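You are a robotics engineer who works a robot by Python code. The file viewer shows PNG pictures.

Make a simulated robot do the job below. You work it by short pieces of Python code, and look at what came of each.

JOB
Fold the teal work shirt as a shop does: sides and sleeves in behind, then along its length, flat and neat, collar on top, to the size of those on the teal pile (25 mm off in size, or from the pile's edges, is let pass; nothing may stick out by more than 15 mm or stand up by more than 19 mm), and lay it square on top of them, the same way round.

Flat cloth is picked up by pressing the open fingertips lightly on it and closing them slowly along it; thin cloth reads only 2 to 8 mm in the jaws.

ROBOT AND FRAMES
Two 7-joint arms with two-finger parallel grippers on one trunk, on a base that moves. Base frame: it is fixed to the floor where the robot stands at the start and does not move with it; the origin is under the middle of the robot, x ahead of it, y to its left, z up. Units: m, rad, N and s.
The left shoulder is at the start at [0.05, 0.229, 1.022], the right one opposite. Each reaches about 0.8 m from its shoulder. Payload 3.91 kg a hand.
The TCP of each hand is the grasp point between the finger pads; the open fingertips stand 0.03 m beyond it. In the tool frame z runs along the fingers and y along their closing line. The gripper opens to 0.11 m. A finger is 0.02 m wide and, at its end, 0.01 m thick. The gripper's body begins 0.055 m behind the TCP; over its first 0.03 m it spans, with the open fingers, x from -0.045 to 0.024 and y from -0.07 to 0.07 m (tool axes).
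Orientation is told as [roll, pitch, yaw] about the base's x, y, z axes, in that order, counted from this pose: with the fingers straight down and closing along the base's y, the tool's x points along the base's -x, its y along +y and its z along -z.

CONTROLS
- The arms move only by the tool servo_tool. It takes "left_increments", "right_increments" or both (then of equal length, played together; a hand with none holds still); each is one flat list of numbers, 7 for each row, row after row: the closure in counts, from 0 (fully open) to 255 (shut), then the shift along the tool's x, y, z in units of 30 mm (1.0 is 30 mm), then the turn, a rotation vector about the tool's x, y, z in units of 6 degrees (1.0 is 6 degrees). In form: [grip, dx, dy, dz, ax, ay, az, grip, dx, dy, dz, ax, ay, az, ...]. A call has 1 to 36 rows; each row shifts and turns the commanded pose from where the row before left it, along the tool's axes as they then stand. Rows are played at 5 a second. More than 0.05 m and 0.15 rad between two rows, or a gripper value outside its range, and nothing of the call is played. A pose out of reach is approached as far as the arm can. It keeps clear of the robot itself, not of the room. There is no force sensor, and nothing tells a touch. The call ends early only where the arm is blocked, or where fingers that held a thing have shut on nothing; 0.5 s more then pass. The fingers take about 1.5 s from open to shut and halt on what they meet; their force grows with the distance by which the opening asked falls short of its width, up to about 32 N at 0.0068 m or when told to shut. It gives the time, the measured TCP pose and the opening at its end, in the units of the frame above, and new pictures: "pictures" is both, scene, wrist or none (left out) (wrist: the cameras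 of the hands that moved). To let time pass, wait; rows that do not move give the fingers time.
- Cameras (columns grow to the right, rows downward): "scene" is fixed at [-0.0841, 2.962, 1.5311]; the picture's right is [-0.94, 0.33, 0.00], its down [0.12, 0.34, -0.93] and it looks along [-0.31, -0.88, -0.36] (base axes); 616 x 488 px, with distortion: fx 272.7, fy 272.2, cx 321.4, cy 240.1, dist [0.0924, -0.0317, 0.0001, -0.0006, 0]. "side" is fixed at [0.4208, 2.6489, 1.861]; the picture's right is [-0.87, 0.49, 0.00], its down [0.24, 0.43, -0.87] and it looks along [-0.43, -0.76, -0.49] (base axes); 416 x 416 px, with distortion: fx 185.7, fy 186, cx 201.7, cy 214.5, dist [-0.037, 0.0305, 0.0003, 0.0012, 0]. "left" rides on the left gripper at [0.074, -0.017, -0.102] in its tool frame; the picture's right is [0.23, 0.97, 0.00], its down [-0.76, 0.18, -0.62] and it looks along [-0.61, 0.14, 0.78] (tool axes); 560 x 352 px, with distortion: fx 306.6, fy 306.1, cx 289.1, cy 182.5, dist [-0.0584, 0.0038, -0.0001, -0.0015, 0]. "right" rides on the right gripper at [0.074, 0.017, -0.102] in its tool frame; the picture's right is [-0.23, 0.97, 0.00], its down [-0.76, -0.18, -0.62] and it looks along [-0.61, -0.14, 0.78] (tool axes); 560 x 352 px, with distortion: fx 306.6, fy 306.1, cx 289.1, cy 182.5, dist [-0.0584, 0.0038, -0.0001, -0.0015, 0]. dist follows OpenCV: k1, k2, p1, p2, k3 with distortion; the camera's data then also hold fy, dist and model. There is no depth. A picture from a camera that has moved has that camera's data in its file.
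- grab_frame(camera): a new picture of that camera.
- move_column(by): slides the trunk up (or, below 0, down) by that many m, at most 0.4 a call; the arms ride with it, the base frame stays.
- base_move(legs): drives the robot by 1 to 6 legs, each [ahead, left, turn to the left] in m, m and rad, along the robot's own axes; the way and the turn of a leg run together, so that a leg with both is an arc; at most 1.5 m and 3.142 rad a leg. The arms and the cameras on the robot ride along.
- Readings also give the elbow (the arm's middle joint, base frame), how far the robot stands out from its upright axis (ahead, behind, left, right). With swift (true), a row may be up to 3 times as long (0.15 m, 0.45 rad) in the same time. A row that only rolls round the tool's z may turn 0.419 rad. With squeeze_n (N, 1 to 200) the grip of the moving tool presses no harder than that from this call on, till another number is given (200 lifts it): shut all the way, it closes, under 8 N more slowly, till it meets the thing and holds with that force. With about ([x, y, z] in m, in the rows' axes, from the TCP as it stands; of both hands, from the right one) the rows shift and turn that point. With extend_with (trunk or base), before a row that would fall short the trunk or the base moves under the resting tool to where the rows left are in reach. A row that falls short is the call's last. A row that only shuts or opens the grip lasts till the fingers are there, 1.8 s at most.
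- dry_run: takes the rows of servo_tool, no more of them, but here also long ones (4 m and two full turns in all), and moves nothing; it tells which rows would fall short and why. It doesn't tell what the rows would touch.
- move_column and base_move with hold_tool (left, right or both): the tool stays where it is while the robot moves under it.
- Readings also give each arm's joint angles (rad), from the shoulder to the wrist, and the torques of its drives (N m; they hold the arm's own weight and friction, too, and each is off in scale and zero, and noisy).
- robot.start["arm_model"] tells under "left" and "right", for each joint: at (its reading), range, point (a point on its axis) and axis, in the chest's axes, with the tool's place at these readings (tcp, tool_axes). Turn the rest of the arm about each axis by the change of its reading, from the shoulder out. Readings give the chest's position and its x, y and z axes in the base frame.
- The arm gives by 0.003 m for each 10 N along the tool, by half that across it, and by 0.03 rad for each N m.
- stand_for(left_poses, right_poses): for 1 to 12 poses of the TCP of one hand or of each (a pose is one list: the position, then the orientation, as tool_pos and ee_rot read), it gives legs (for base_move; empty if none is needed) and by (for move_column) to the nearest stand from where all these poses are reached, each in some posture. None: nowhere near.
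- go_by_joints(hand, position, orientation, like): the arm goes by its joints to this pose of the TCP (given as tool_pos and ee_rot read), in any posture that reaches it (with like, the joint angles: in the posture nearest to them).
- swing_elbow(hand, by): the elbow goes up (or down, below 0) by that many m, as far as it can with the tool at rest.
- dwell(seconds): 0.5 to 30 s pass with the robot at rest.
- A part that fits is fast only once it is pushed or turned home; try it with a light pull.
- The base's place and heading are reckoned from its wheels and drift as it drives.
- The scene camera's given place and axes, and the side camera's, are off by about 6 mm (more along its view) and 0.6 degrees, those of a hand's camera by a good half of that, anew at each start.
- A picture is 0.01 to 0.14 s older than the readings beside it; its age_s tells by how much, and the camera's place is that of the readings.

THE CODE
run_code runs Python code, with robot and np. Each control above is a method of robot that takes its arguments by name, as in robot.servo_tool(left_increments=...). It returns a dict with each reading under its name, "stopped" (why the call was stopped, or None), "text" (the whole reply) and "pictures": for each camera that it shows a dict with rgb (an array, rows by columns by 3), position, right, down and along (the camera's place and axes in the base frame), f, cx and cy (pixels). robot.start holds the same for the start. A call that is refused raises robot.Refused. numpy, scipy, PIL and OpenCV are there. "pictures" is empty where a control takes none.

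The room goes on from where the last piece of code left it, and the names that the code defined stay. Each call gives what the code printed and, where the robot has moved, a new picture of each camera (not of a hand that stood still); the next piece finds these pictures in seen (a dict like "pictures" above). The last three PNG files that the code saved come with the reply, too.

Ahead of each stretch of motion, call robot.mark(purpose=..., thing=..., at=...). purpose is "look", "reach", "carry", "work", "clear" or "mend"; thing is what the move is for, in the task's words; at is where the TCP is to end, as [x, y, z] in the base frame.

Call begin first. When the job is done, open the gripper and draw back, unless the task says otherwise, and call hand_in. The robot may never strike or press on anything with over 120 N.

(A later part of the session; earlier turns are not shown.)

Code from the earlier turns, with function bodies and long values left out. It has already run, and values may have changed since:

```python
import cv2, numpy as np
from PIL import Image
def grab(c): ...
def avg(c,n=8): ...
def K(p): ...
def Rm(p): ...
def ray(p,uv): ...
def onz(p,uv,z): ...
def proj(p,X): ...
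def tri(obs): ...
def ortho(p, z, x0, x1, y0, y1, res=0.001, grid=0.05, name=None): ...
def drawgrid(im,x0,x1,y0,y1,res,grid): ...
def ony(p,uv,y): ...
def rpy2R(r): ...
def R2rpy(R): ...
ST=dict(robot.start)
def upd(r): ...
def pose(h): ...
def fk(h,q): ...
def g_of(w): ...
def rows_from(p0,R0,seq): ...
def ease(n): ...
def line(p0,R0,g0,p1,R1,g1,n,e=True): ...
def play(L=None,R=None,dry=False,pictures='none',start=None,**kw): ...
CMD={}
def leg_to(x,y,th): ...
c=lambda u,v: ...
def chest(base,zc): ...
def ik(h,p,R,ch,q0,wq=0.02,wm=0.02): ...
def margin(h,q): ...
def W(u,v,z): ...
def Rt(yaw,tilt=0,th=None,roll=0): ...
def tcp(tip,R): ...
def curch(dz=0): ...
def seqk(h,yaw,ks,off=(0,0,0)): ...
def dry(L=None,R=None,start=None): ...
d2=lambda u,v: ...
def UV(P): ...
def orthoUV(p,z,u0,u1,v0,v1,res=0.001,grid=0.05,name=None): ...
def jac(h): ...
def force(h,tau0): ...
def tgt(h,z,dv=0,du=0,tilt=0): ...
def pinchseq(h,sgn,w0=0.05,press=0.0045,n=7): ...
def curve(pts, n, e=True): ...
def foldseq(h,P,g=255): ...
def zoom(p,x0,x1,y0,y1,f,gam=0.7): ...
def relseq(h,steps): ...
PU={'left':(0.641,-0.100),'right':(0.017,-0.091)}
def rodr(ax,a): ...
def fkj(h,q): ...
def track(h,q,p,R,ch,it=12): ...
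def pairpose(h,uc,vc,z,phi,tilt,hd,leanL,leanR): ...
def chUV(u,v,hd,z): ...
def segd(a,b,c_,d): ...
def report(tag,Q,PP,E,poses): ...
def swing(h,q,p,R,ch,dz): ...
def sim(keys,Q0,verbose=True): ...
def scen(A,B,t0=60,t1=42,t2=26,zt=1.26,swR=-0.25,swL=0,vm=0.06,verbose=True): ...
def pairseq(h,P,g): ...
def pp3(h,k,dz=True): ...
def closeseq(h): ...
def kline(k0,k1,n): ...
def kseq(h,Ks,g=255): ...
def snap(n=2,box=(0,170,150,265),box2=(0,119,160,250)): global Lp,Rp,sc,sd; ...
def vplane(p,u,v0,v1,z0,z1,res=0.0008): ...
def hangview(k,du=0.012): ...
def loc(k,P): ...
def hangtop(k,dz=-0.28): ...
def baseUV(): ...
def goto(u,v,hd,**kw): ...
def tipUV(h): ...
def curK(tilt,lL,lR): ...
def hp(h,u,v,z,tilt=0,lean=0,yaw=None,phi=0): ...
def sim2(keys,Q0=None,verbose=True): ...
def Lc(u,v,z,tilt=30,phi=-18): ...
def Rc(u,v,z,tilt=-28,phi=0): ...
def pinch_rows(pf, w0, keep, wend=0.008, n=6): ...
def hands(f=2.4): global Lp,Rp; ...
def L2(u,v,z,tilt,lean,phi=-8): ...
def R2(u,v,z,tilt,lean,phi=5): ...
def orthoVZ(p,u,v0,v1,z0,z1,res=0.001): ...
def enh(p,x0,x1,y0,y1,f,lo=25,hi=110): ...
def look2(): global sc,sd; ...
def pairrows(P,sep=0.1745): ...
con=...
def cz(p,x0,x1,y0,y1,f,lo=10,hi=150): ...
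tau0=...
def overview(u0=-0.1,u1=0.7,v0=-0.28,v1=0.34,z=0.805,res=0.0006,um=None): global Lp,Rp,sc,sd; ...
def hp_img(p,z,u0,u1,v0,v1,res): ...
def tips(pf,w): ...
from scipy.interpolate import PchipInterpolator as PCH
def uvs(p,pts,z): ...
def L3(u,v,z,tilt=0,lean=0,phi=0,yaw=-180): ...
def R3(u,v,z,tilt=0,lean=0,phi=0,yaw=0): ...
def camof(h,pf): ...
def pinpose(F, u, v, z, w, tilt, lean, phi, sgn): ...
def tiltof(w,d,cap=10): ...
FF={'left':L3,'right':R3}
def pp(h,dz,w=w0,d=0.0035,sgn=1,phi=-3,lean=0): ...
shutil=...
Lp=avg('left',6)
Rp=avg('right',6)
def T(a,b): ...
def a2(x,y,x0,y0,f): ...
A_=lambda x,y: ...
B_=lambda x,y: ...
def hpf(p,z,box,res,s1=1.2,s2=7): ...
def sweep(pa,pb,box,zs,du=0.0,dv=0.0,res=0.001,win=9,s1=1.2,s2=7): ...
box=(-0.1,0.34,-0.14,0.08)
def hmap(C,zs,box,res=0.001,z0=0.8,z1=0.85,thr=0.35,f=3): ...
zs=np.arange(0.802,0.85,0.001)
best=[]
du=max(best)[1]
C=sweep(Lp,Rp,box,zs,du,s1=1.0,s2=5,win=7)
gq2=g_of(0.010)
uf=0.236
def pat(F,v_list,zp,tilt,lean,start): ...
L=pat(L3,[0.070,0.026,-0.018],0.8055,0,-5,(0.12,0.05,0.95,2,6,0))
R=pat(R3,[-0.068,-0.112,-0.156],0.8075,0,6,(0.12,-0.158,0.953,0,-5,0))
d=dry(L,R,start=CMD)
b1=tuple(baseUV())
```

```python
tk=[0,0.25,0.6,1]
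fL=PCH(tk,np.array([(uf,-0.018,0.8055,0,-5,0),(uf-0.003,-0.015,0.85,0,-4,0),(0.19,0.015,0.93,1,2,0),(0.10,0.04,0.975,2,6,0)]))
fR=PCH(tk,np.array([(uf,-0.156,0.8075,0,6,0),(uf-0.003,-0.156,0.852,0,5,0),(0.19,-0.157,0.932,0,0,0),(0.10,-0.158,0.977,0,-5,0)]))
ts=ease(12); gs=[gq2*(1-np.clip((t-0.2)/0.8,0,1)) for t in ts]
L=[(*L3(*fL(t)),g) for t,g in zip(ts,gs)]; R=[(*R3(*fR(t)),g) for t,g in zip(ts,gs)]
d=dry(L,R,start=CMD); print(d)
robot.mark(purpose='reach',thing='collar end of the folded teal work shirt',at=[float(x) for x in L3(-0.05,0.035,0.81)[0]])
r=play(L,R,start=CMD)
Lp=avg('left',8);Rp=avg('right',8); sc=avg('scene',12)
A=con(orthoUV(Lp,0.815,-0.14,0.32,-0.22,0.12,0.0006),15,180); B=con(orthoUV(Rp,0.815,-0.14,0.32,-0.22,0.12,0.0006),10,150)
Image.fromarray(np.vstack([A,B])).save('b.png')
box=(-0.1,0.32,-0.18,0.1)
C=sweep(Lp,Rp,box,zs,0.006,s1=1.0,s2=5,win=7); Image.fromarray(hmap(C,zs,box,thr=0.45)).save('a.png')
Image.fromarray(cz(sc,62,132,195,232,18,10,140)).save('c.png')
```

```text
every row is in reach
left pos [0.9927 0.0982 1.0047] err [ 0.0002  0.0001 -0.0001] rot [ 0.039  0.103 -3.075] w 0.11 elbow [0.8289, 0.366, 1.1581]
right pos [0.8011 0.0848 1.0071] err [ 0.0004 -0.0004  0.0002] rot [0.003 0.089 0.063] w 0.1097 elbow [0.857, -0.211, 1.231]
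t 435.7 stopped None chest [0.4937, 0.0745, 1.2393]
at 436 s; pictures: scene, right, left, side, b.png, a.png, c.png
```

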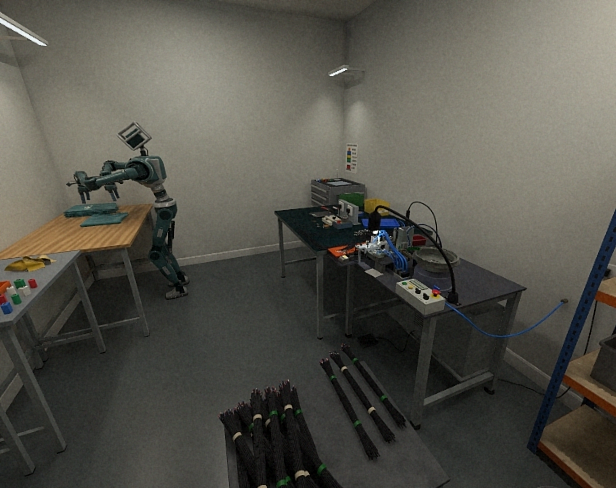

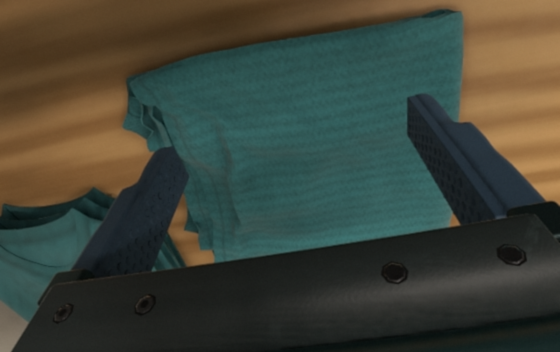

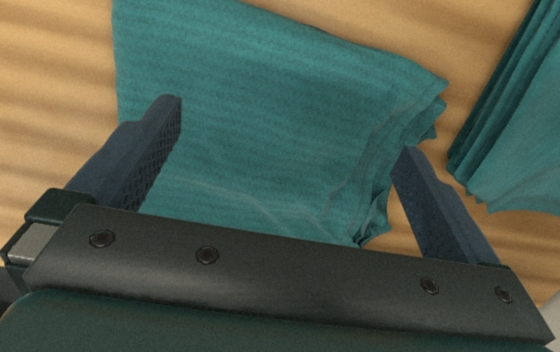

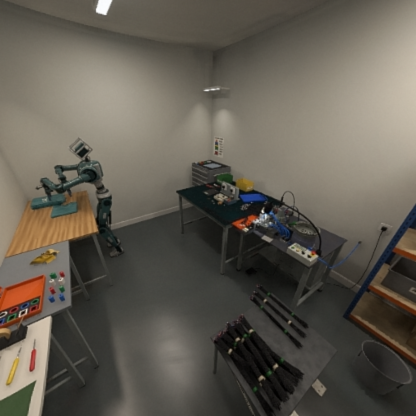

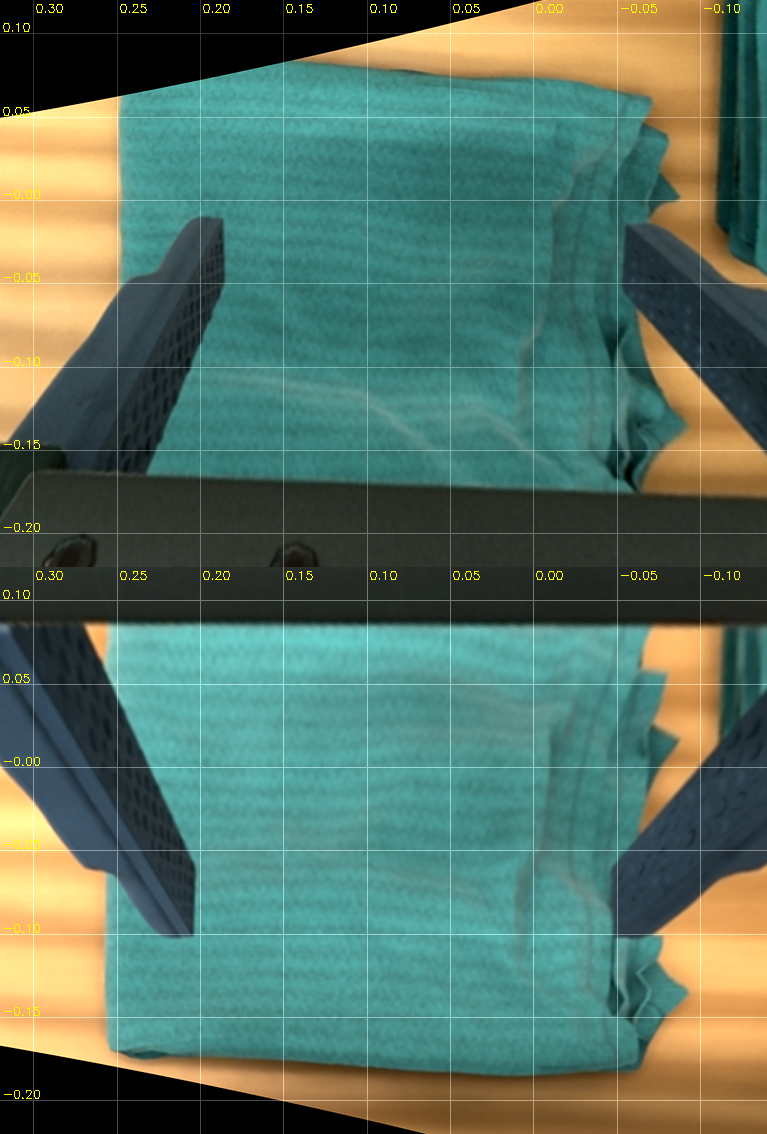

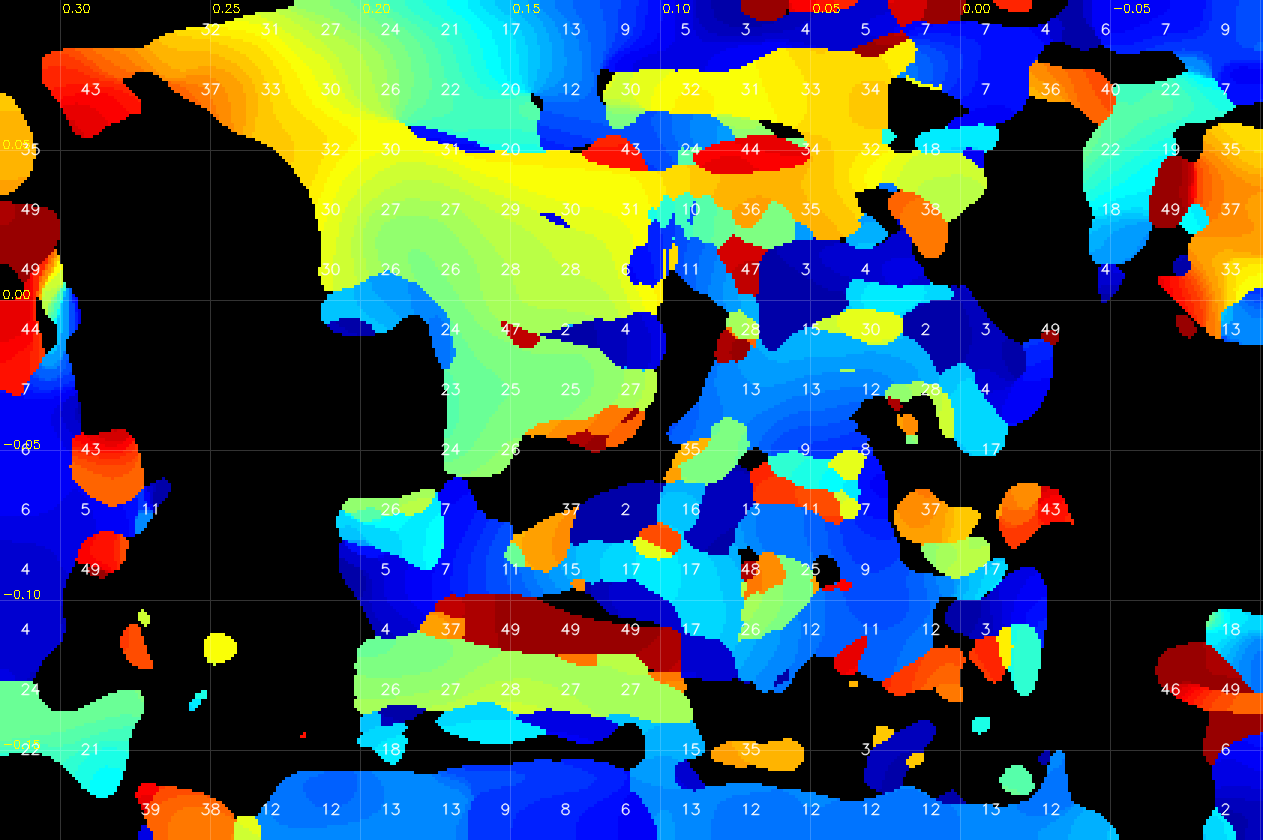

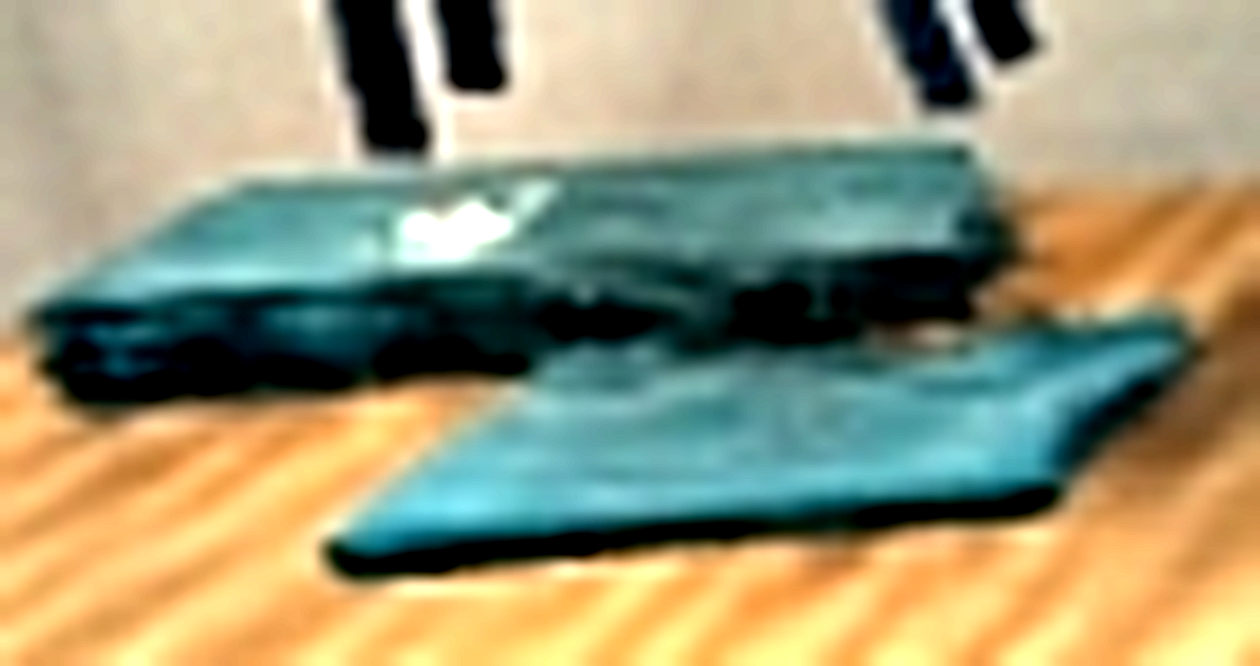

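```python
SEP=0.198
def pair(uc,vc,z,psi,th,rl=0,rr=0,sep=None,dz=0.002,dyl=0,dyr=0):
    sep=SEP if sep is None else sep; s,c=np.sin(np.radians(psi)),np.cos(np.radians(psi))
    return L3(uc+s*sep/2,vc+c*sep/2,z,th,rl,psi+dyl),R3(uc-s*sep/2,vc-c*sep/2,z+dz,th,rr,psi+dyr)
for ub in(0.0,-0.05):
    b=(ub,-0.465,-1.3,1.24); print('ub',ub)
    keys=[('ride',None,None,b),
      ('pinch',*pair(-0.03,-0.059,0.808,0,-15),b),
      ('l1',*pair(0.0,-0.05,0.92,0,-10),b),
      ('l2',*pair(0.04,-0.04,1.04,5,0,8,8),b),
      ('l3',*pair(0.05,-0.01,1.10,30,15,10,10),b),
      ('l4',*pair(0.04,0.04,1.14,60,35,5,5),b),
      ('l5',*pair(-0.02,0.12,1.16,85,50),b,{'right':-0.2}),
      ('far',*pair(-0.252,0.265,1.15,90,55,-12,0),b),
      ('mid',*pair(-0.252,0.12,1.03,90,55,-10,0),b),
      ('end',*pair(-0.252,0.005,0.875,90,55,-5,0),b)]
    Q=sim2(keys)
```

```text
ub 0.0
ride err 0.000 0.000 L [ 1.29  0.23 -1.33  1.45  1.19 -1.64 -1.95] R [ 1.55  0.29 -1.7   2.01  1.59 -1.45  1.69] m 0.37 0.50 Relb [-0.31 -0.12  1.23] d 0.15
pinch err 0.000 0.000 L [ 1.12 -0.22 -1.57  0.65  1.06 -1.5  -2.17] R [ 1.2   0.5  -1.94  1.97  1.02 -0.97  1.62] m 0.18 0.54 Relb [-0.37 -0.16  1.13] d 0.16
l1 err 0.000 0.000 L [ 1.27  0.05 -1.44  1.11  1.17 -1.69 -2.08] R [ 1.42  0.38 -1.78  2.06  1.3  -1.23  1.7 ] m 0.31 0.45 Relb [-0.33 -0.13  1.19] d 0.17
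l2 err 0.000 0.000 L [ 1.39  0.33 -1.26  1.5   1.24 -1.76 -1.94] R [ 1.7   0.16 -1.61  2.01  1.54 -1.52  1.74] m 0.25 0.48 Relb [-0.27 -0.11  1.28] d 0.18
l3 err 0.000 0.000 L [ 1.38  0.54 -1.09  1.66  1.25 -1.7  -1.56] R [ 1.85  0.17 -1.58  1.94  1.59 -1.69  1.19] m 0.30 0.32 Relb [-0.27 -0.12  1.33] d 0.19
l4 err 0.000 0.000 L [ 1.3   0.68 -0.96  1.88  1.08 -1.57 -1.04] R [ 1.97  0.26 -1.68  1.93  1.36 -1.68  0.53] m 0.44 0.32 Relb [-0.3  -0.14  1.35] d 0.20
l5 err 0.000 0.000 L [ 1.31  0.49 -1.05  1.85  0.64 -1.6  -0.56] R [ 1.18  0.39 -0.88  1.89  0.46 -1.81 -0.59] m 0.41 0.20 Relb [-0.34 -0.15  1.14] d 0.20
far err 0.000 0.000 L [ 1.51 -0.35 -1.11  0.49  0.53 -0.93 -0.71] R [ 1.19  0.66 -0.7   1.23  0.76 -1.09 -1.27] m 0.05 0.92 Relb [-0.41 -0.18  1.16] d 0.20
mid err 0.000 0.000 L [ 1.15 -0.09 -1.35  1.36  0.2  -1.34 -0.23] R [ 0.6   1.05 -0.62  1.9   0.61 -0.95 -0.86] m 0.32 0.62 Relb [-0.5  -0.32  1.11] d 0.20
end err 0.000 0.000 L [ 0.85 -0.12 -1.63  1.39 -0.11 -1.46  0.08] R [-0.05  1.12 -0.53  2.01 -0.01 -0.65 -0.39] m 0.28 0.51 Relb [-0.51 -0.42  1.1 ] d 0.20
ub -0.05
ride err 0.000 0.000 L [ 1.29  0.23 -1.33  1.45  1.19 -1.64 -1.95] R [ 1.55  0.29 -1.7   2.01  1.59 -1.45  1.69] m 0.37 0.50 Relb [-0.36 -0.12  1.23] d 0.15
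pinch err 0.000 0.000 L [ 1.12 -0.02 -1.56  0.9   1.05 -1.53 -2.12] R [ 1.2   0.33 -1.93  1.88  1.03 -1.    1.69] m 0.38 0.63 Relb [-0.37 -0.15  1.12] d 0.16
l1 err 0.000 0.000 L [ 1.26  0.2  -1.43  1.25  1.18 -1.7  -2.09] R [ 1.41  0.21 -1.76  1.94  1.31 -1.25  1.75] m 0.31 0.57 Relb [-0.33 -0.12  1.19] d 0.17
l2 err 0.000 0.000 L [ 1.38  0.47 -1.25  1.58  1.27 -1.75 -2.  ] R [ 1.68 -0.   -1.59  1.85  1.53 -1.55  1.75] m 0.26 0.40 Relb [-0.27 -0.11  1.27] d 0.17
l3 err 0.000 0.000 L [ 1.37  0.67 -1.08  1.7   1.3  -1.68 -1.64] R [ 1.83  0.   -1.56  1.79  1.58 -1.71  1.2 ] m 0.33 0.30 Relb [-0.27 -0.12  1.32] d 0.19
l4 err 0.000 0.000 L [ 1.29  0.83 -0.95  1.89  1.16 -1.51 -1.13] R [ 1.95  0.1  -1.67  1.79  1.37 -1.7   0.55] m 0.50 0.31 Relb [-0.3  -0.13  1.35] d 0.20
l5 err 0.000 0.000 L [ 1.29  0.64 -1.02  1.91  0.71 -1.54 -0.61] R [ 1.22  0.25 -0.95  1.81  0.41 -1.83 -0.53] m 0.47 0.17 Relb [-0.35 -0.13  1.15] d 0.20
far err 0.000 0.000 L [ 1.44 -0.13 -1.13  0.82  0.54 -1.04 -0.68] R [ 1.2   0.6  -0.76  1.29  0.68 -1.13 -1.14] m 0.27 0.88 Relb [-0.45 -0.17  1.16] d 0.20
mid err 0.000 0.000 L [ 1.12  0.07 -1.32  1.54  0.21 -1.36 -0.25] R [ 0.68  0.96 -0.72  1.95  0.5  -1.06 -0.75] m 0.47 0.56 Relb [-0.53 -0.3   1.1 ] d 0.20
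end err 0.000 0.000 L [ 0.82  0.04 -1.6   1.58 -0.15 -1.47  0.05] R [ 0.1   1.05 -0.72  2.06 -0.09 -0.81 -0.34] m 0.44 0.45 Relb [-0.54 -0.39  1.08] d 0.20
at 436 s; pictures: none, as the robot has not moved
```

```python
for ub,s0,s1,s2 in[(-0.02,0,-0.28,0),(-0.02,-0.08,-0.2,0),(-0.02,0,-0.2,-0.08)]:
    b=(ub,-0.465,-1.3,1.24); print('ub',ub,s0,s1,s2)
    sw=lambda s:([{'right':s}] if s else [])
    keys=[('ride',None,None,b,*sw(s0)),
      ('pinch',*pair(-0.03,-0.059,0.808,0,-15),b),
      ('l2',*pair(0.04,-0.04,1.04,5,0,8,8),b),
      ('l3',*pair(0.05,-0.01,1.10,30,15,10,10),b),
      ('l4',*pair(0.04,0.05,1.14,60,38,5,5),b),
      ('l5',*pair(-0.05,0.17,1.16,90,58),b,*sw(s1)),
      ('far',*pair(-0.252,0.265,1.15,90,58,-12,0),b,*sw(s2)),
      ('mid',*pair(-0.252,0.12,1.03,90,55,-10,0),b),
      ('end',*pair(-0.252,0.005,0.875,90,55,-5,0),b),
      ('back',*pair(-0.252,-0.07,0.89,90,50,-5,0),b)]
    Q=sim2(keys)
```

```text
ub -0.02 0 -0.28 0
ride err 0.000 0.000 L [ 1.29  0.23 -1.33  1.45  1.19 -1.64 -1.95] R [ 1.55  0.29 -1.7   2.01  1.59 -1.45  1.69] m 0.37 0.50 Relb [-0.33 -0.12  1.23] d 0.15
pinch err 0.000 0.000 L [ 1.12 -0.13 -1.56  0.77  1.06 -1.52 -2.15] R [ 1.2   0.43 -1.93  1.94  1.02 -0.98  1.65] m 0.27 0.57 Relb [-0.37 -0.16  1.13] d 0.16
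l2 err 0.000 0.000 L [ 1.39  0.39 -1.26  1.53  1.26 -1.75 -1.96] R [ 1.67  0.09 -1.59  1.95  1.53 -1.55  1.75] m 0.26 0.46 Relb [-0.27 -0.11  1.27] d 0.18
l3 err 0.000 0.000 L [ 1.38  0.59 -1.09  1.68  1.27 -1.69 -1.59] R [ 1.83  0.1  -1.56  1.89  1.58 -1.71  1.2 ] m 0.32 0.30 Relb [-0.27 -0.12  1.32] d 0.19
l4 err 0.000 0.000 L [ 1.28  0.76 -0.96  1.89  1.08 -1.48 -1.08] R [ 1.96  0.18 -1.7   1.86  1.32 -1.7   0.54] m 0.53 0.31 Relb [-0.29 -0.13  1.35] d 0.20
l5 err 0.000 0.000 L [ 1.3   0.41 -1.11  1.73  0.43 -1.51 -0.49] R [ 0.85  0.04 -0.39  1.77 -0.01 -1.59 -1.19] m 0.49 0.41 Relb [-0.26 -0.18  1.05] d 0.20
far err 0.000 0.000 L [ 1.44 -0.23 -1.13  0.72  0.45 -0.98 -0.64] R [ 0.98  0.31 -0.12  1.3   0.34 -1.25 -1.56] m 0.17 0.71 Relb [-0.35 -0.17  1.09] d 0.20
mid err 0.000 0.000 L [ 1.12 -0.03 -1.32  1.44  0.19 -1.36 -0.26] R [ 0.37  0.4   0.02  1.92  0.37 -1.31 -1.47] m 0.37 0.59 Relb [-0.37 -0.3   0.98] d 0.20
end err 0.000 0.000 L [ 0.82 -0.06 -1.59  1.47 -0.15 -1.46  0.04] R [-0.24  0.34  0.11  2.03  0.33 -0.85 -1.53] m 0.35 0.48 Relb [-0.35 -0.47  0.95] d 0.20
back err 0.000 0.000 L [ 0.76 -0.06 -1.61  1.69 -0.12 -1.68  0.03] R [-0.46  0.36  0.21  2.27  0.37 -0.96 -1.5 ] m 0.33 0.24 Relb [-0.36 -0.53  0.97] d 0.20
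ub -0.02 -0.08 -0.2 0
ride err 0.000 0.000 L [ 1.29  0.23 -1.33  1.45  1.19 -1.64 -1.95] R [ 1.26  0.28 -1.43  2.01  1.41 -1.73  1.67] m 0.37 0.27 Relb [-0.32 -0.13  1.15] d 0.15
pinch err 0.000 0.000 L [ 1.12 -0.13 -1.56  0.77  1.06 -1.52 -2.15] R [ 0.92  0.48 -1.63  1.94  0.92 -1.2   1.48] m 0.27 0.57 Relb [-0.38 -0.2   1.07] d 0.16
l2 err 0.000 0.000 L [ 1.39  0.39 -1.26  1.53  1.26 -1.75 -1.96] R [ 1.39  0.07 -1.36  1.95  1.33 -1.84  1.71] m 0.26 0.17 Relb [-0.26 -0.11  1.19] d 0.18
l3 err 0.000 0.000 L [ 1.38  0.59 -1.09  1.68  1.27 -1.69 -1.59] R [ 1.59  0.07 -1.35  1.89  1.39 -1.96  1.18] m 0.32 0.05 Relb [-0.26 -0.11  1.25] d 0.19
l4 err 0.000 0.000 L [ 1.28  0.76 -0.96  1.89  1.08 -1.48 -1.08] R [ 1.76  0.19 -1.51  1.86  1.16 -1.89  0.47] m 0.53 0.12 Relb [-0.3  -0.12  1.3 ] d 0.20
l5 err 0.000 0.000 L [ 1.3   0.41 -1.11  1.73  0.43 -1.51 -0.49] R [ 0.98  0.27 -0.63  1.77  0.21 -1.57 -0.93] m 0.49 0.44 Relb [-0.33 -0.16  1.08] d 0.20
far err 0.000 0.000 L [ 1.44 -0.23 -1.13  0.72  0.45 -0.98 -0.64] R [ 1.04  0.51 -0.43  1.3   0.54 -1.16 -1.35] m 0.17 0.85 Relb [-0.4  -0.18  1.12] d 0.20
mid err 0.000 0.000 L [ 1.12 -0.03 -1.32  1.44  0.19 -1.36 -0.26] R [ 0.42  0.76 -0.29  1.92  0.5  -1.15 -1.1 ] m 0.37 0.59 Relb [-0.46 -0.31  1.04] d 0.20
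end err 0.000 0.000 L [ 0.82 -0.06 -1.59  1.47 -0.15 -1.46  0.04] R [-0.22  0.74 -0.16  2.03  0.17 -0.74 -0.96] m 0.35 0.48 Relb [-0.46 -0.46  1.01] d 0.20
back err 0.000 0.000 L [ 0.76 -0.06 -1.61  1.69 -0.12 -1.68  0.03] R [-0.52  0.83 -0.    2.27  0.2  -0.82 -0.9 ] m 0.33 0.24 Relb [-0.48 -0.51  1.05] d 0.20
ub -0.02 0 -0.2 -0.08
ride err 0.000 0.000 L [ 1.29  0.23 -1.33  1.45  1.19 -1.64 -1.95] R [ 1.55  0.29 -1.7   2.01  1.59 -1.45  1.69] m 0.37 0.50 Relb [-0.33 -0.12  1.23] d 0.15
pinch err 0.000 0.000 L [ 1.12 -0.13 -1.56  0.77  1.06 -1.52 -2.15] R [ 1.2   0.43 -1.93  1.94  1.02 -0.98  1.65] m 0.27 0.57 Relb [-0.37 -0.16  1.13] d 0.16
l2 err 0.000 0.000 L [ 1.39  0.39 -1.26  1.53  1.26 -1.75 -1.96] R [ 1.67  0.09 -1.59  1.95  1.53 -1.55  1.75] m 0.26 0.46 Relb [-0.27 -0.11  1.27] d 0.18
l3 err 0.000 0.000 L [ 1.38  0.59 -1.09  1.68  1.27 -1.69 -1.59] R [ 1.83  0.1  -1.56  1.89  1.58 -1.71  1.2 ] m 0.32 0.30 Relb [-0.27 -0.12  1.32] d 0.19
l4 err 0.000 0.000 L [ 1.28  0.76 -0.96  1.89  1.08 -1.48 -1.08] R [ 1.96  0.18 -1.7   1.86  1.32 -1.7   0.54] m 0.53 0.31 Relb [-0.29 -0.13  1.35] d 0.20
l5 err 0.000 0.000 L [ 1.3   0.41 -1.11  1.73  0.43 -1.51 -0.49] R [ 1.13  0.42 -0.87  1.77  0.37 -1.5  -0.72] m 0.49 0.50 Relb [-0.37 -0.16  1.13] d 0.20
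far err 0.000 0.000 L [ 1.44 -0.23 -1.13  0.72  0.45 -0.98 -0.64] R [ 0.98  0.14  0.1   1.3   0.17 -1.29 -1.73] m 0.17 0.54 Relb [-0.3  -0.16  1.09] d 0.20
mid err 0.000 0.000 L [ 1.12 -0.03 -1.32  1.44  0.19 -1.36 -0.26] R [ 0.4   0.13  0.21  1.92  0.24 -1.39 -1.74] m 0.37 0.53 Relb [-0.3  -0.28  0.96] d 0.20
end err 0.000 0.000 L [ 0.82 -0.06 -1.59  1.47 -0.15 -1.46  0.04] R [-0.18  0.05  0.29  2.03  0.38 -0.95 -1.9 ] m 0.35 0.45 Relb [-0.27 -0.46  0.93] d 0.20
back err 0.000 0.000 L [ 0.76 -0.06 -1.61  1.69 -0.12 -1.68  0.03] R [-0.37  0.04  0.36  2.27  0.41 -1.1  -1.86] m 0.33 0.24 Relb [-0.27 -0.51  0.94] d 0.20
at 436 s; pictures: none, as the robot has not moved
```

```python
r=goto(-0.035,-0.467,-1.3)
for h in PU: print(h,tipUV(h))
Lp=avg('left',6);Rp=avg('right',6)
A=con(orthoUV(Lp,0.808,-0.2,0.2,-0.22,0.12,0.0005),15,180); B=con(orthoUV(Rp,0.808,-0.2,0.2,-0.22,0.12,0.0005),10,150)
Image.fromarray(np.vstack([A,B])).save('a.png')
A=con(orthoUV(Lp,0.85,-0.42,-0.08,-0.12,0.2,0.0005),15,180); B=con(orthoUV(Rp,0.85,-0.42,-0.08,-0.12,0.2,0.0005),10,150)
Image.fromarray(np.hstack([A,B])).save('b.png')
hands(2.2); shutil.copy('a.png','c.png')
A=con(orthoUV(Lp,0.808,-0.2,0.2,-0.22,0.12,0.0005),15,180); B=con(orthoUV(Rp,0.808,-0.2,0.2,-0.22,0.12,0.0005),10,150)
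Image.fromarray(np.vstack([A,B])).save('a.png')
```

```text
base [-0.0315 -0.4618 -1.3286  1.2394] None t 437.8
left [-0.0377  0.0399  0.9748]
right [-0.0388 -0.1573  0.9769]
at 438 s; pictures: scene, right, left, side, b.png, c.png, a.png
```

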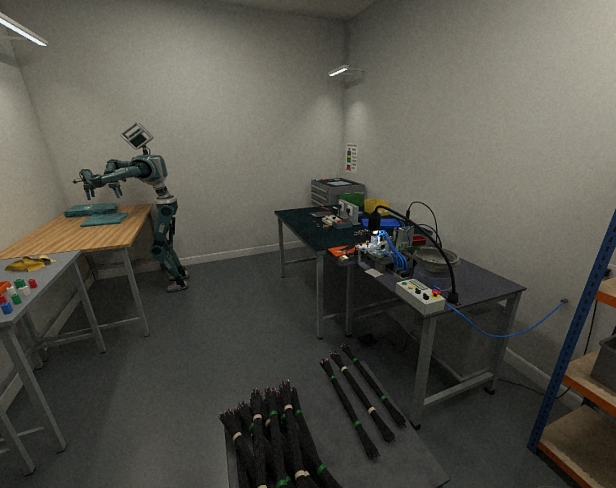

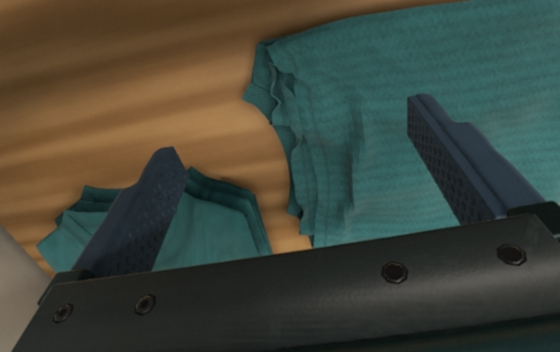

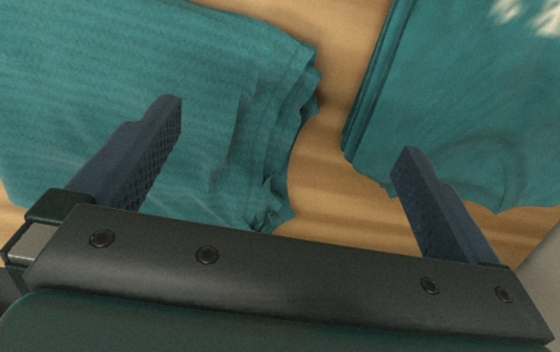

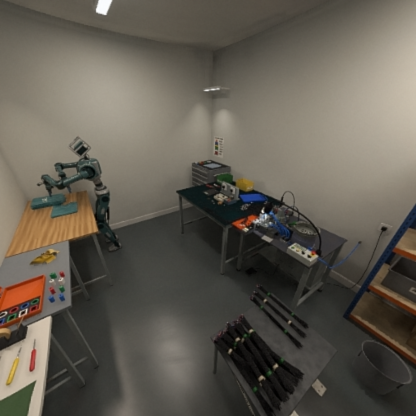

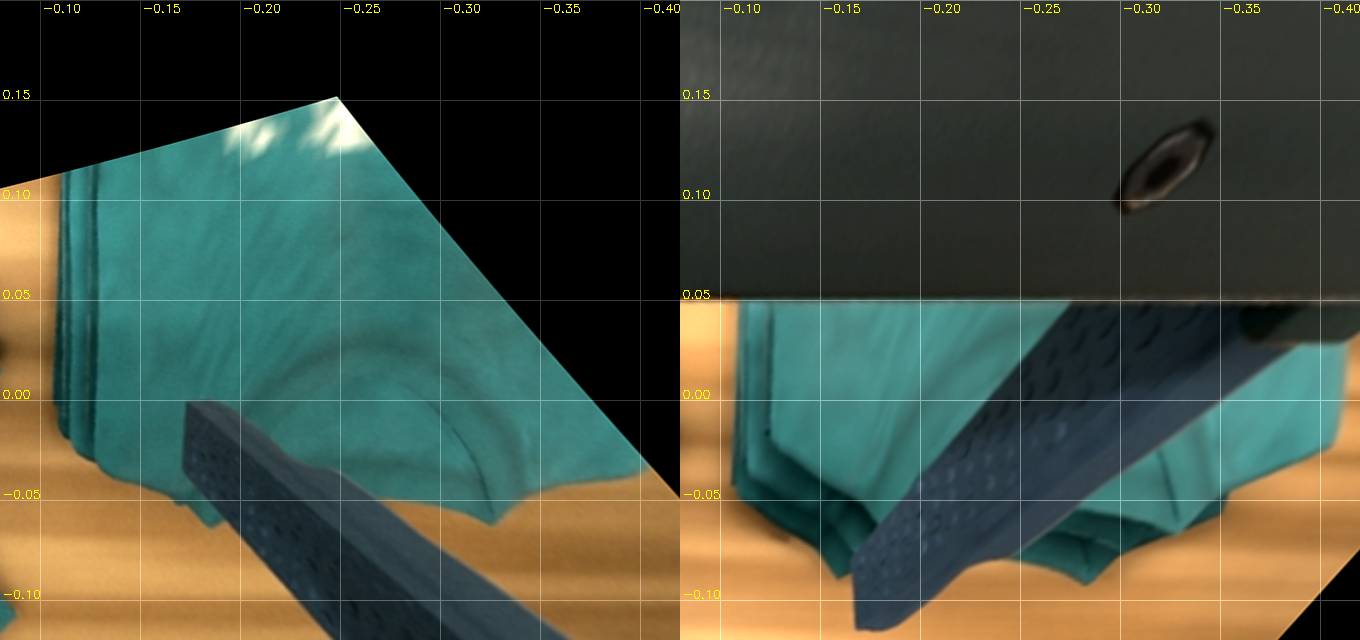

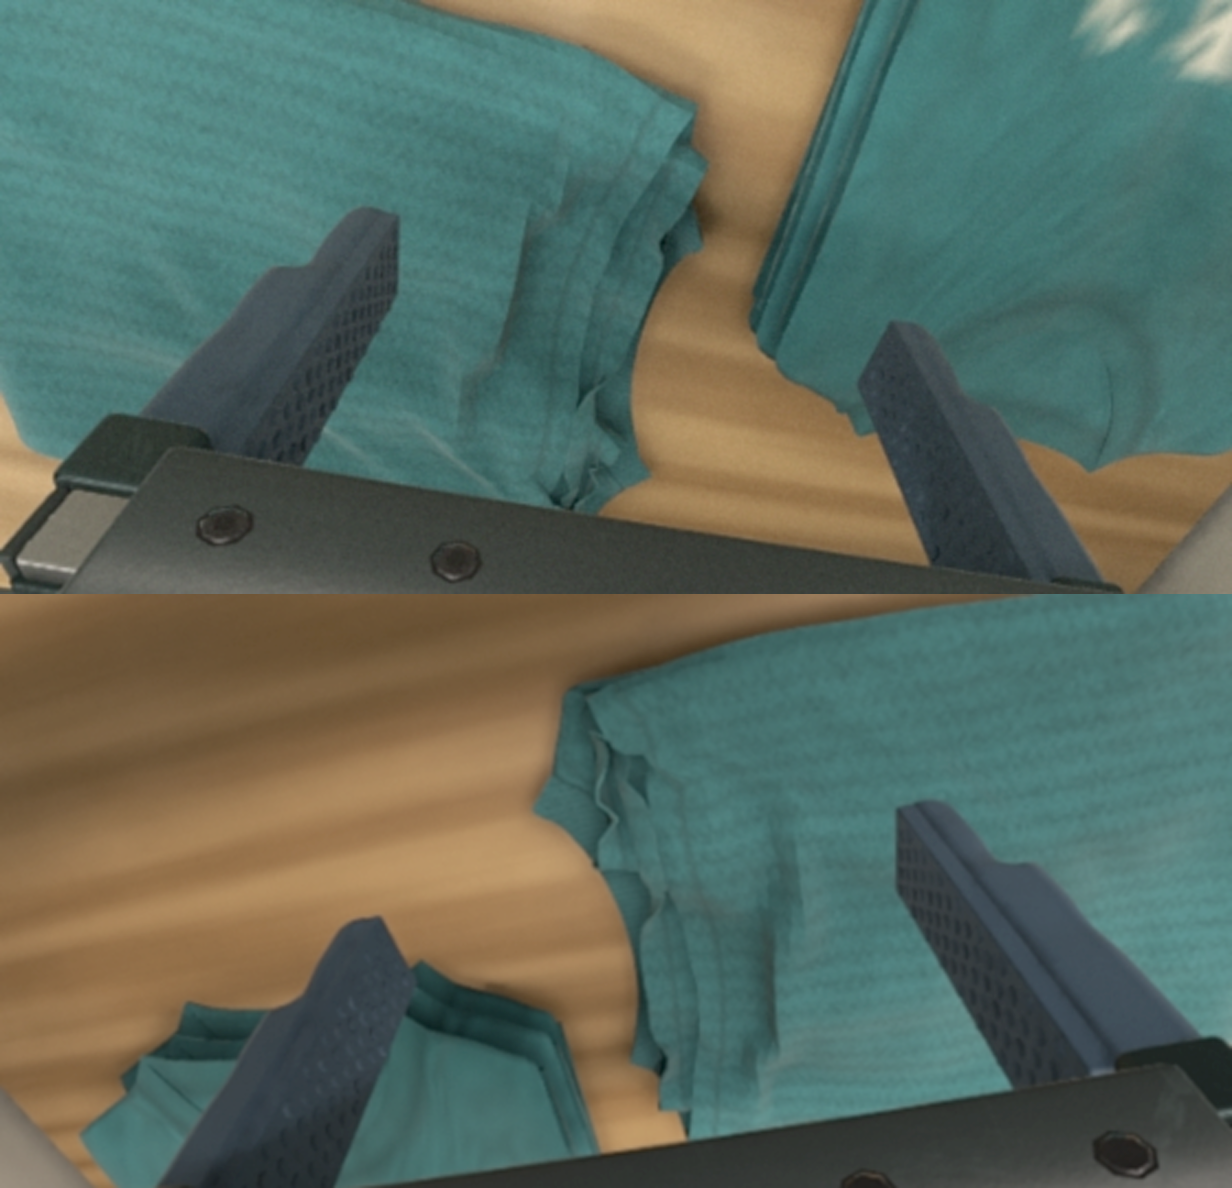

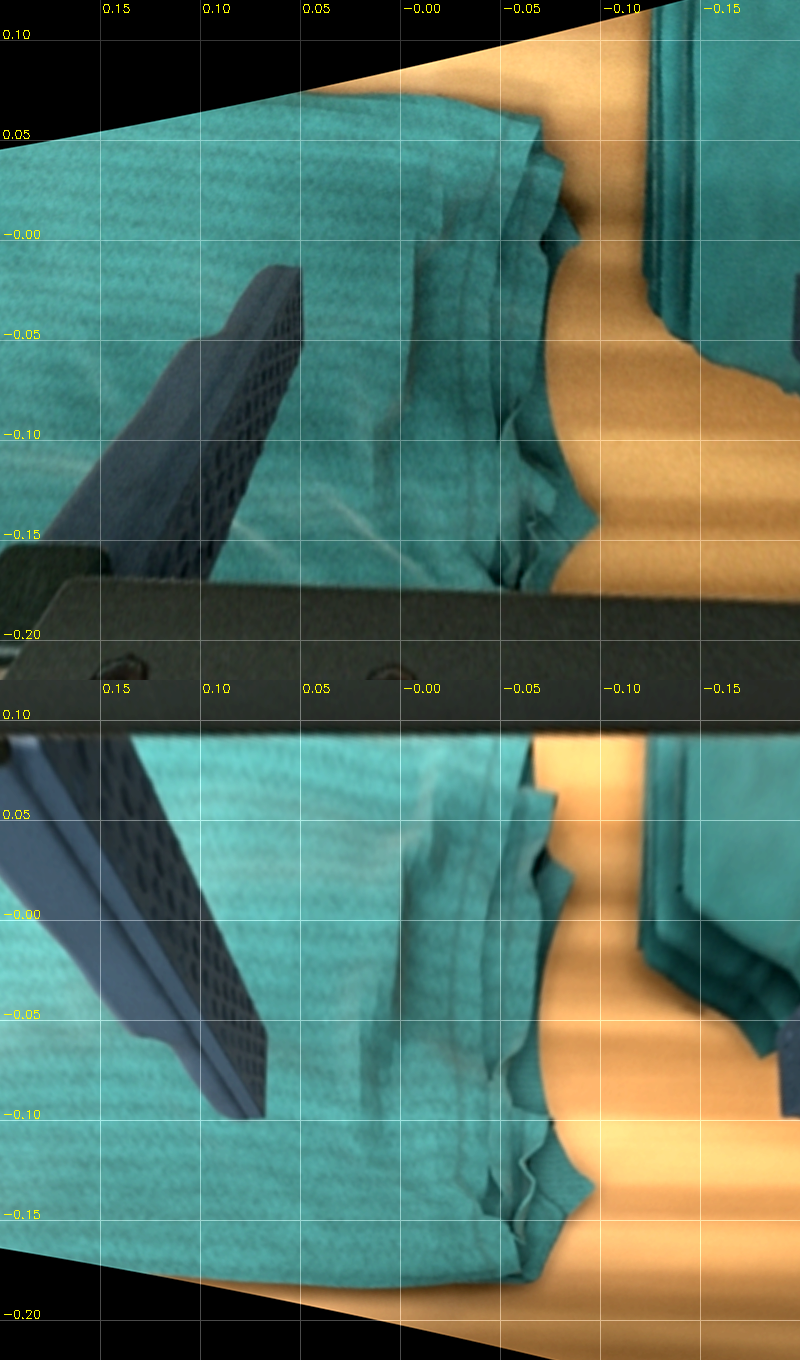

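```python
PIN={'left':[-0.030,0.040,0.8075],'right':[-0.025,-0.158,0.8095]}; W0={'left':0.058,'right':0.064}
def pq(h,dz,w=None,d=0.007):
    w=W0[h] if w is None else w; u,v,z=PIN[h]
    return pinpose(FF[h],u,v,z+dz,w,-tiltof(w,d,14),0,0,-1)
S={}
for h in PU:
    g=g_of(W0[h]); S[h]=line(*CMD[h],0,*pq(h,0.045),g,7,False)
L,R=S['left'],S['right']
d=dry(L,R,start=CMD); print(d)
robot.mark(purpose='reach',thing='collar end of the folded teal work shirt',at=[float(x) for x in pq('left',0)[0]])
r=play(L,R,start=CMD)
Lp=avg('left',2);Rp=avg('right',2)
ims=[]
for p,h in((Lp,'left'),(Rp,'right')):
    im=zoom(p,100,460,0,270,3,0.8).copy()
    for Tq in tips(pq(h,0),W0[h]): cv2.polylines(im,[np.int32((proj(p,Tq)-[100,0]+0.5)*3)],True,(255,0,0),1)
    ims.append(im)
Image.fromarray(np.vstack(ims)).save('a.png')
```

```text
every row is in reach
left pos [ 1.0058 -0.065   0.8793] err [ 0.     -0.0005  0.0002] rot [-0.11   0.    -3.081] w 0.0575 elbow [0.828, 0.1511, 1.115]
right pos [ 0.8075 -0.0747  0.8811] err [-0.0005 -0.0002 -0.    ] rot [0.103 0.    0.057] w 0.0642 elbow [0.85, -0.3783, 1.16]
t 439.8 stopped None chest [0.5029, -0.0651, 1.2395]
at 440 s; pictures: scene, right, left, side, a.png
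```

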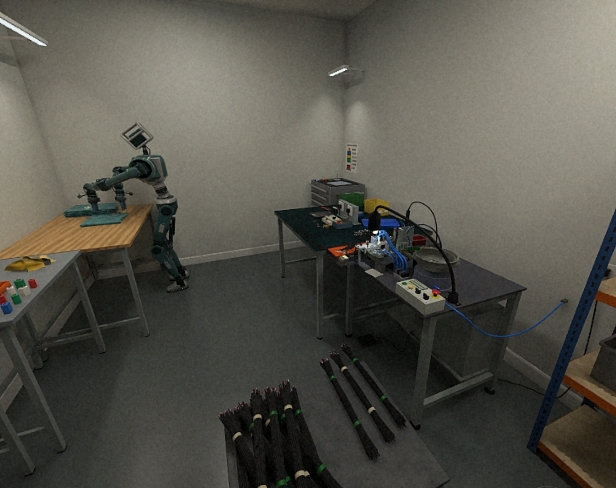

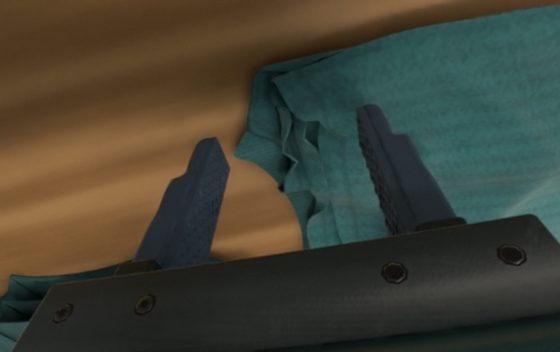

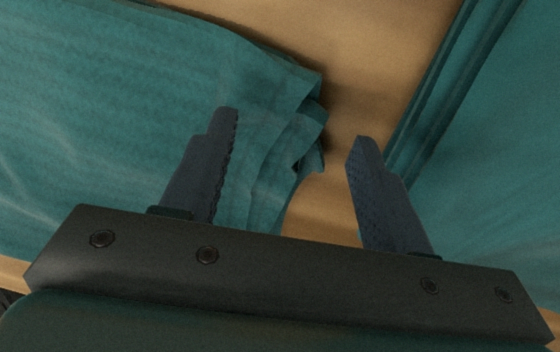

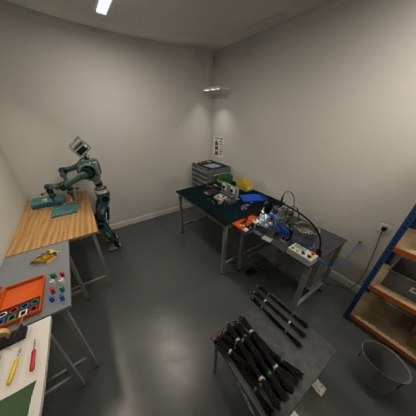

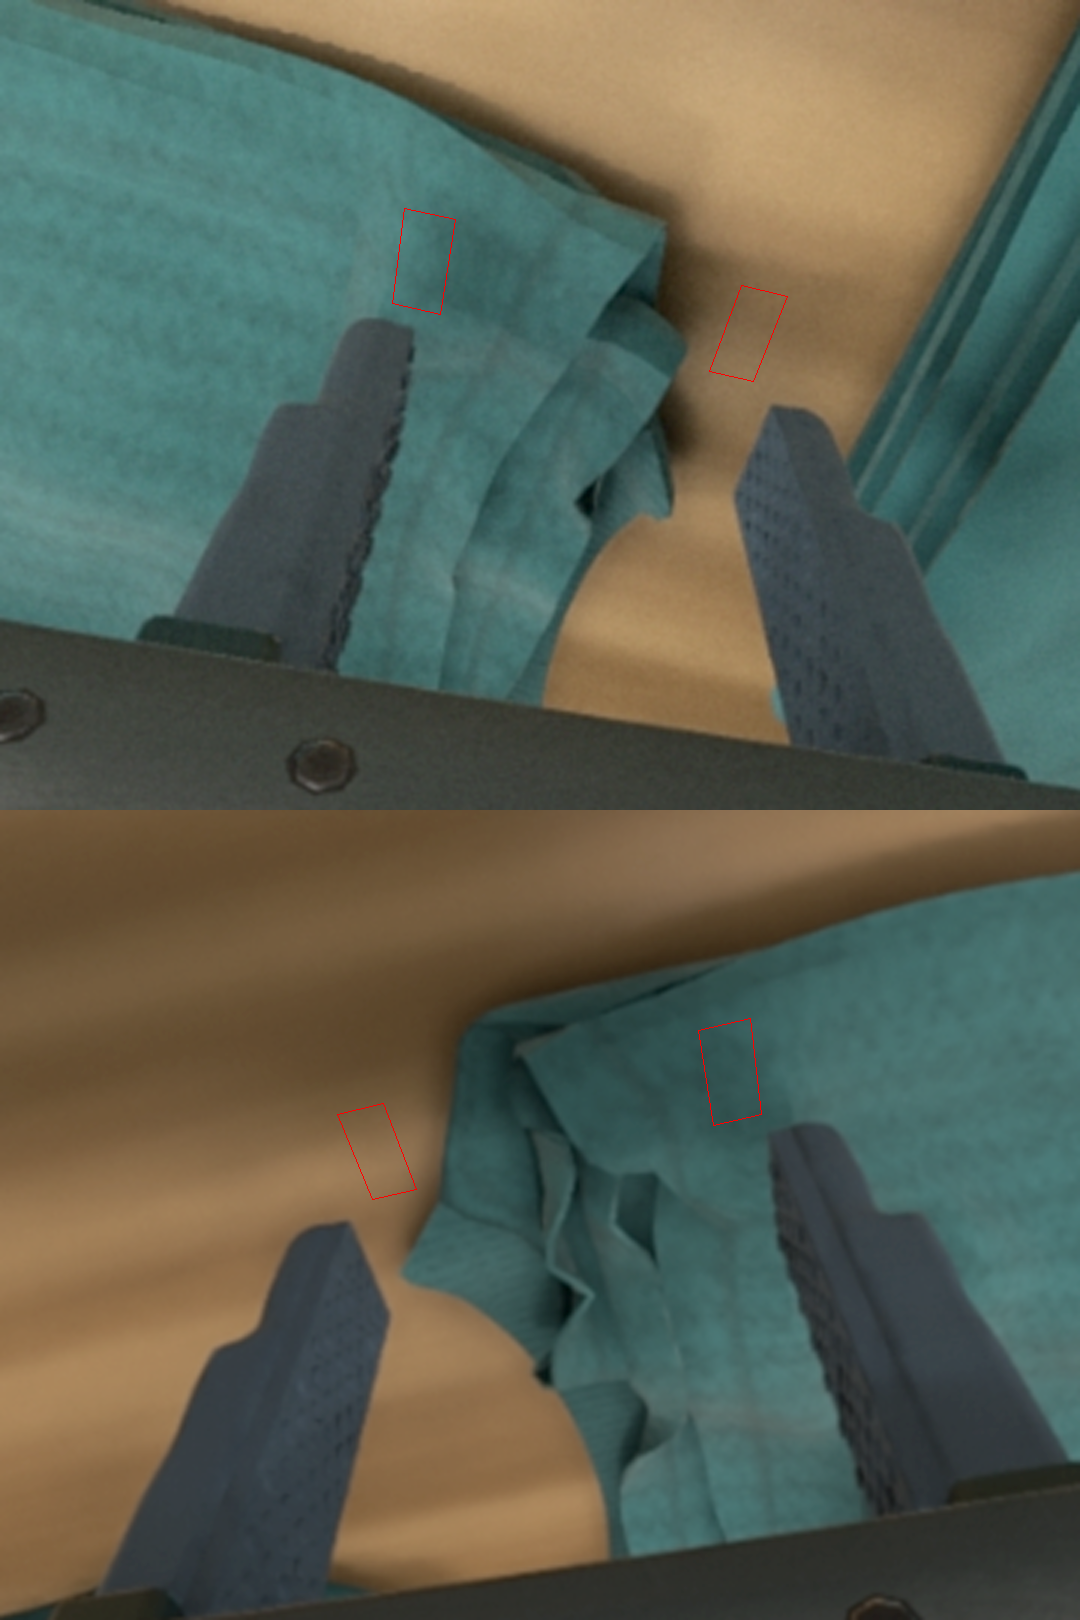

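```python
PIN['right'][0]=-0.027; PIN['right'][1]=-0.157
S={h:line(*CMD[h],g_of(W0[h]),*pq(h,0.008),g_of(W0[h]),4) for h in PU}
r=play(S['left'],S['right'],start=CMD)
for h in PU: tau0[h]=np.array(ST[h+'_joint torques'])
S={h:line(*CMD[h],g_of(W0[h]),*pq(h,-0.001),g_of(W0[h]),2) for h in PU}
r=play(S['left'],S['right'],start=CMD)
for h in PU: print(h,tipUV(h),np.round(force(h,tau0[h]),1))
hands(2.2)
```

```text
left pos [ 1.0063 -0.0649  0.8427] err [ 0.0005 -0.0004  0.0006] rot [-0.108  0.    -3.081] w 0.0575 elbow [0.8209, 0.1401, 1.1009]
right pos [ 0.8089 -0.0761  0.8436] err [-0.0002  0.0003 -0.0005] rot [0.1   0.002 0.063] w 0.0642 elbow [0.8439, -0.3741, 1.1391]
t 441.0 stopped None chest [0.503, -0.0652, 1.2395]
left pos [ 1.0057 -0.0648  0.8346] err [-0.0001 -0.0003  0.0015] rot [-0.11   0.    -3.081] w 0.0576 elbow [0.819, 0.1368, 1.0981]
right pos [ 0.809  -0.0759  0.837 ] err [-0.0001  0.0005  0.0019] rot [0.101 0.    0.063] w 0.0642 elbow [0.843, -0.3729, 1.1351]
t 442.0 stopped None chest [0.5026, -0.0653, 1.2396]
left [-0.0591  0.0399  0.8048] [ 1.  -0.7  2.3]
right [-0.0583 -0.1571  0.8072] [0.  2.1 0.9]
at 442 s; pictures: scene, right, left, side, a.png
```

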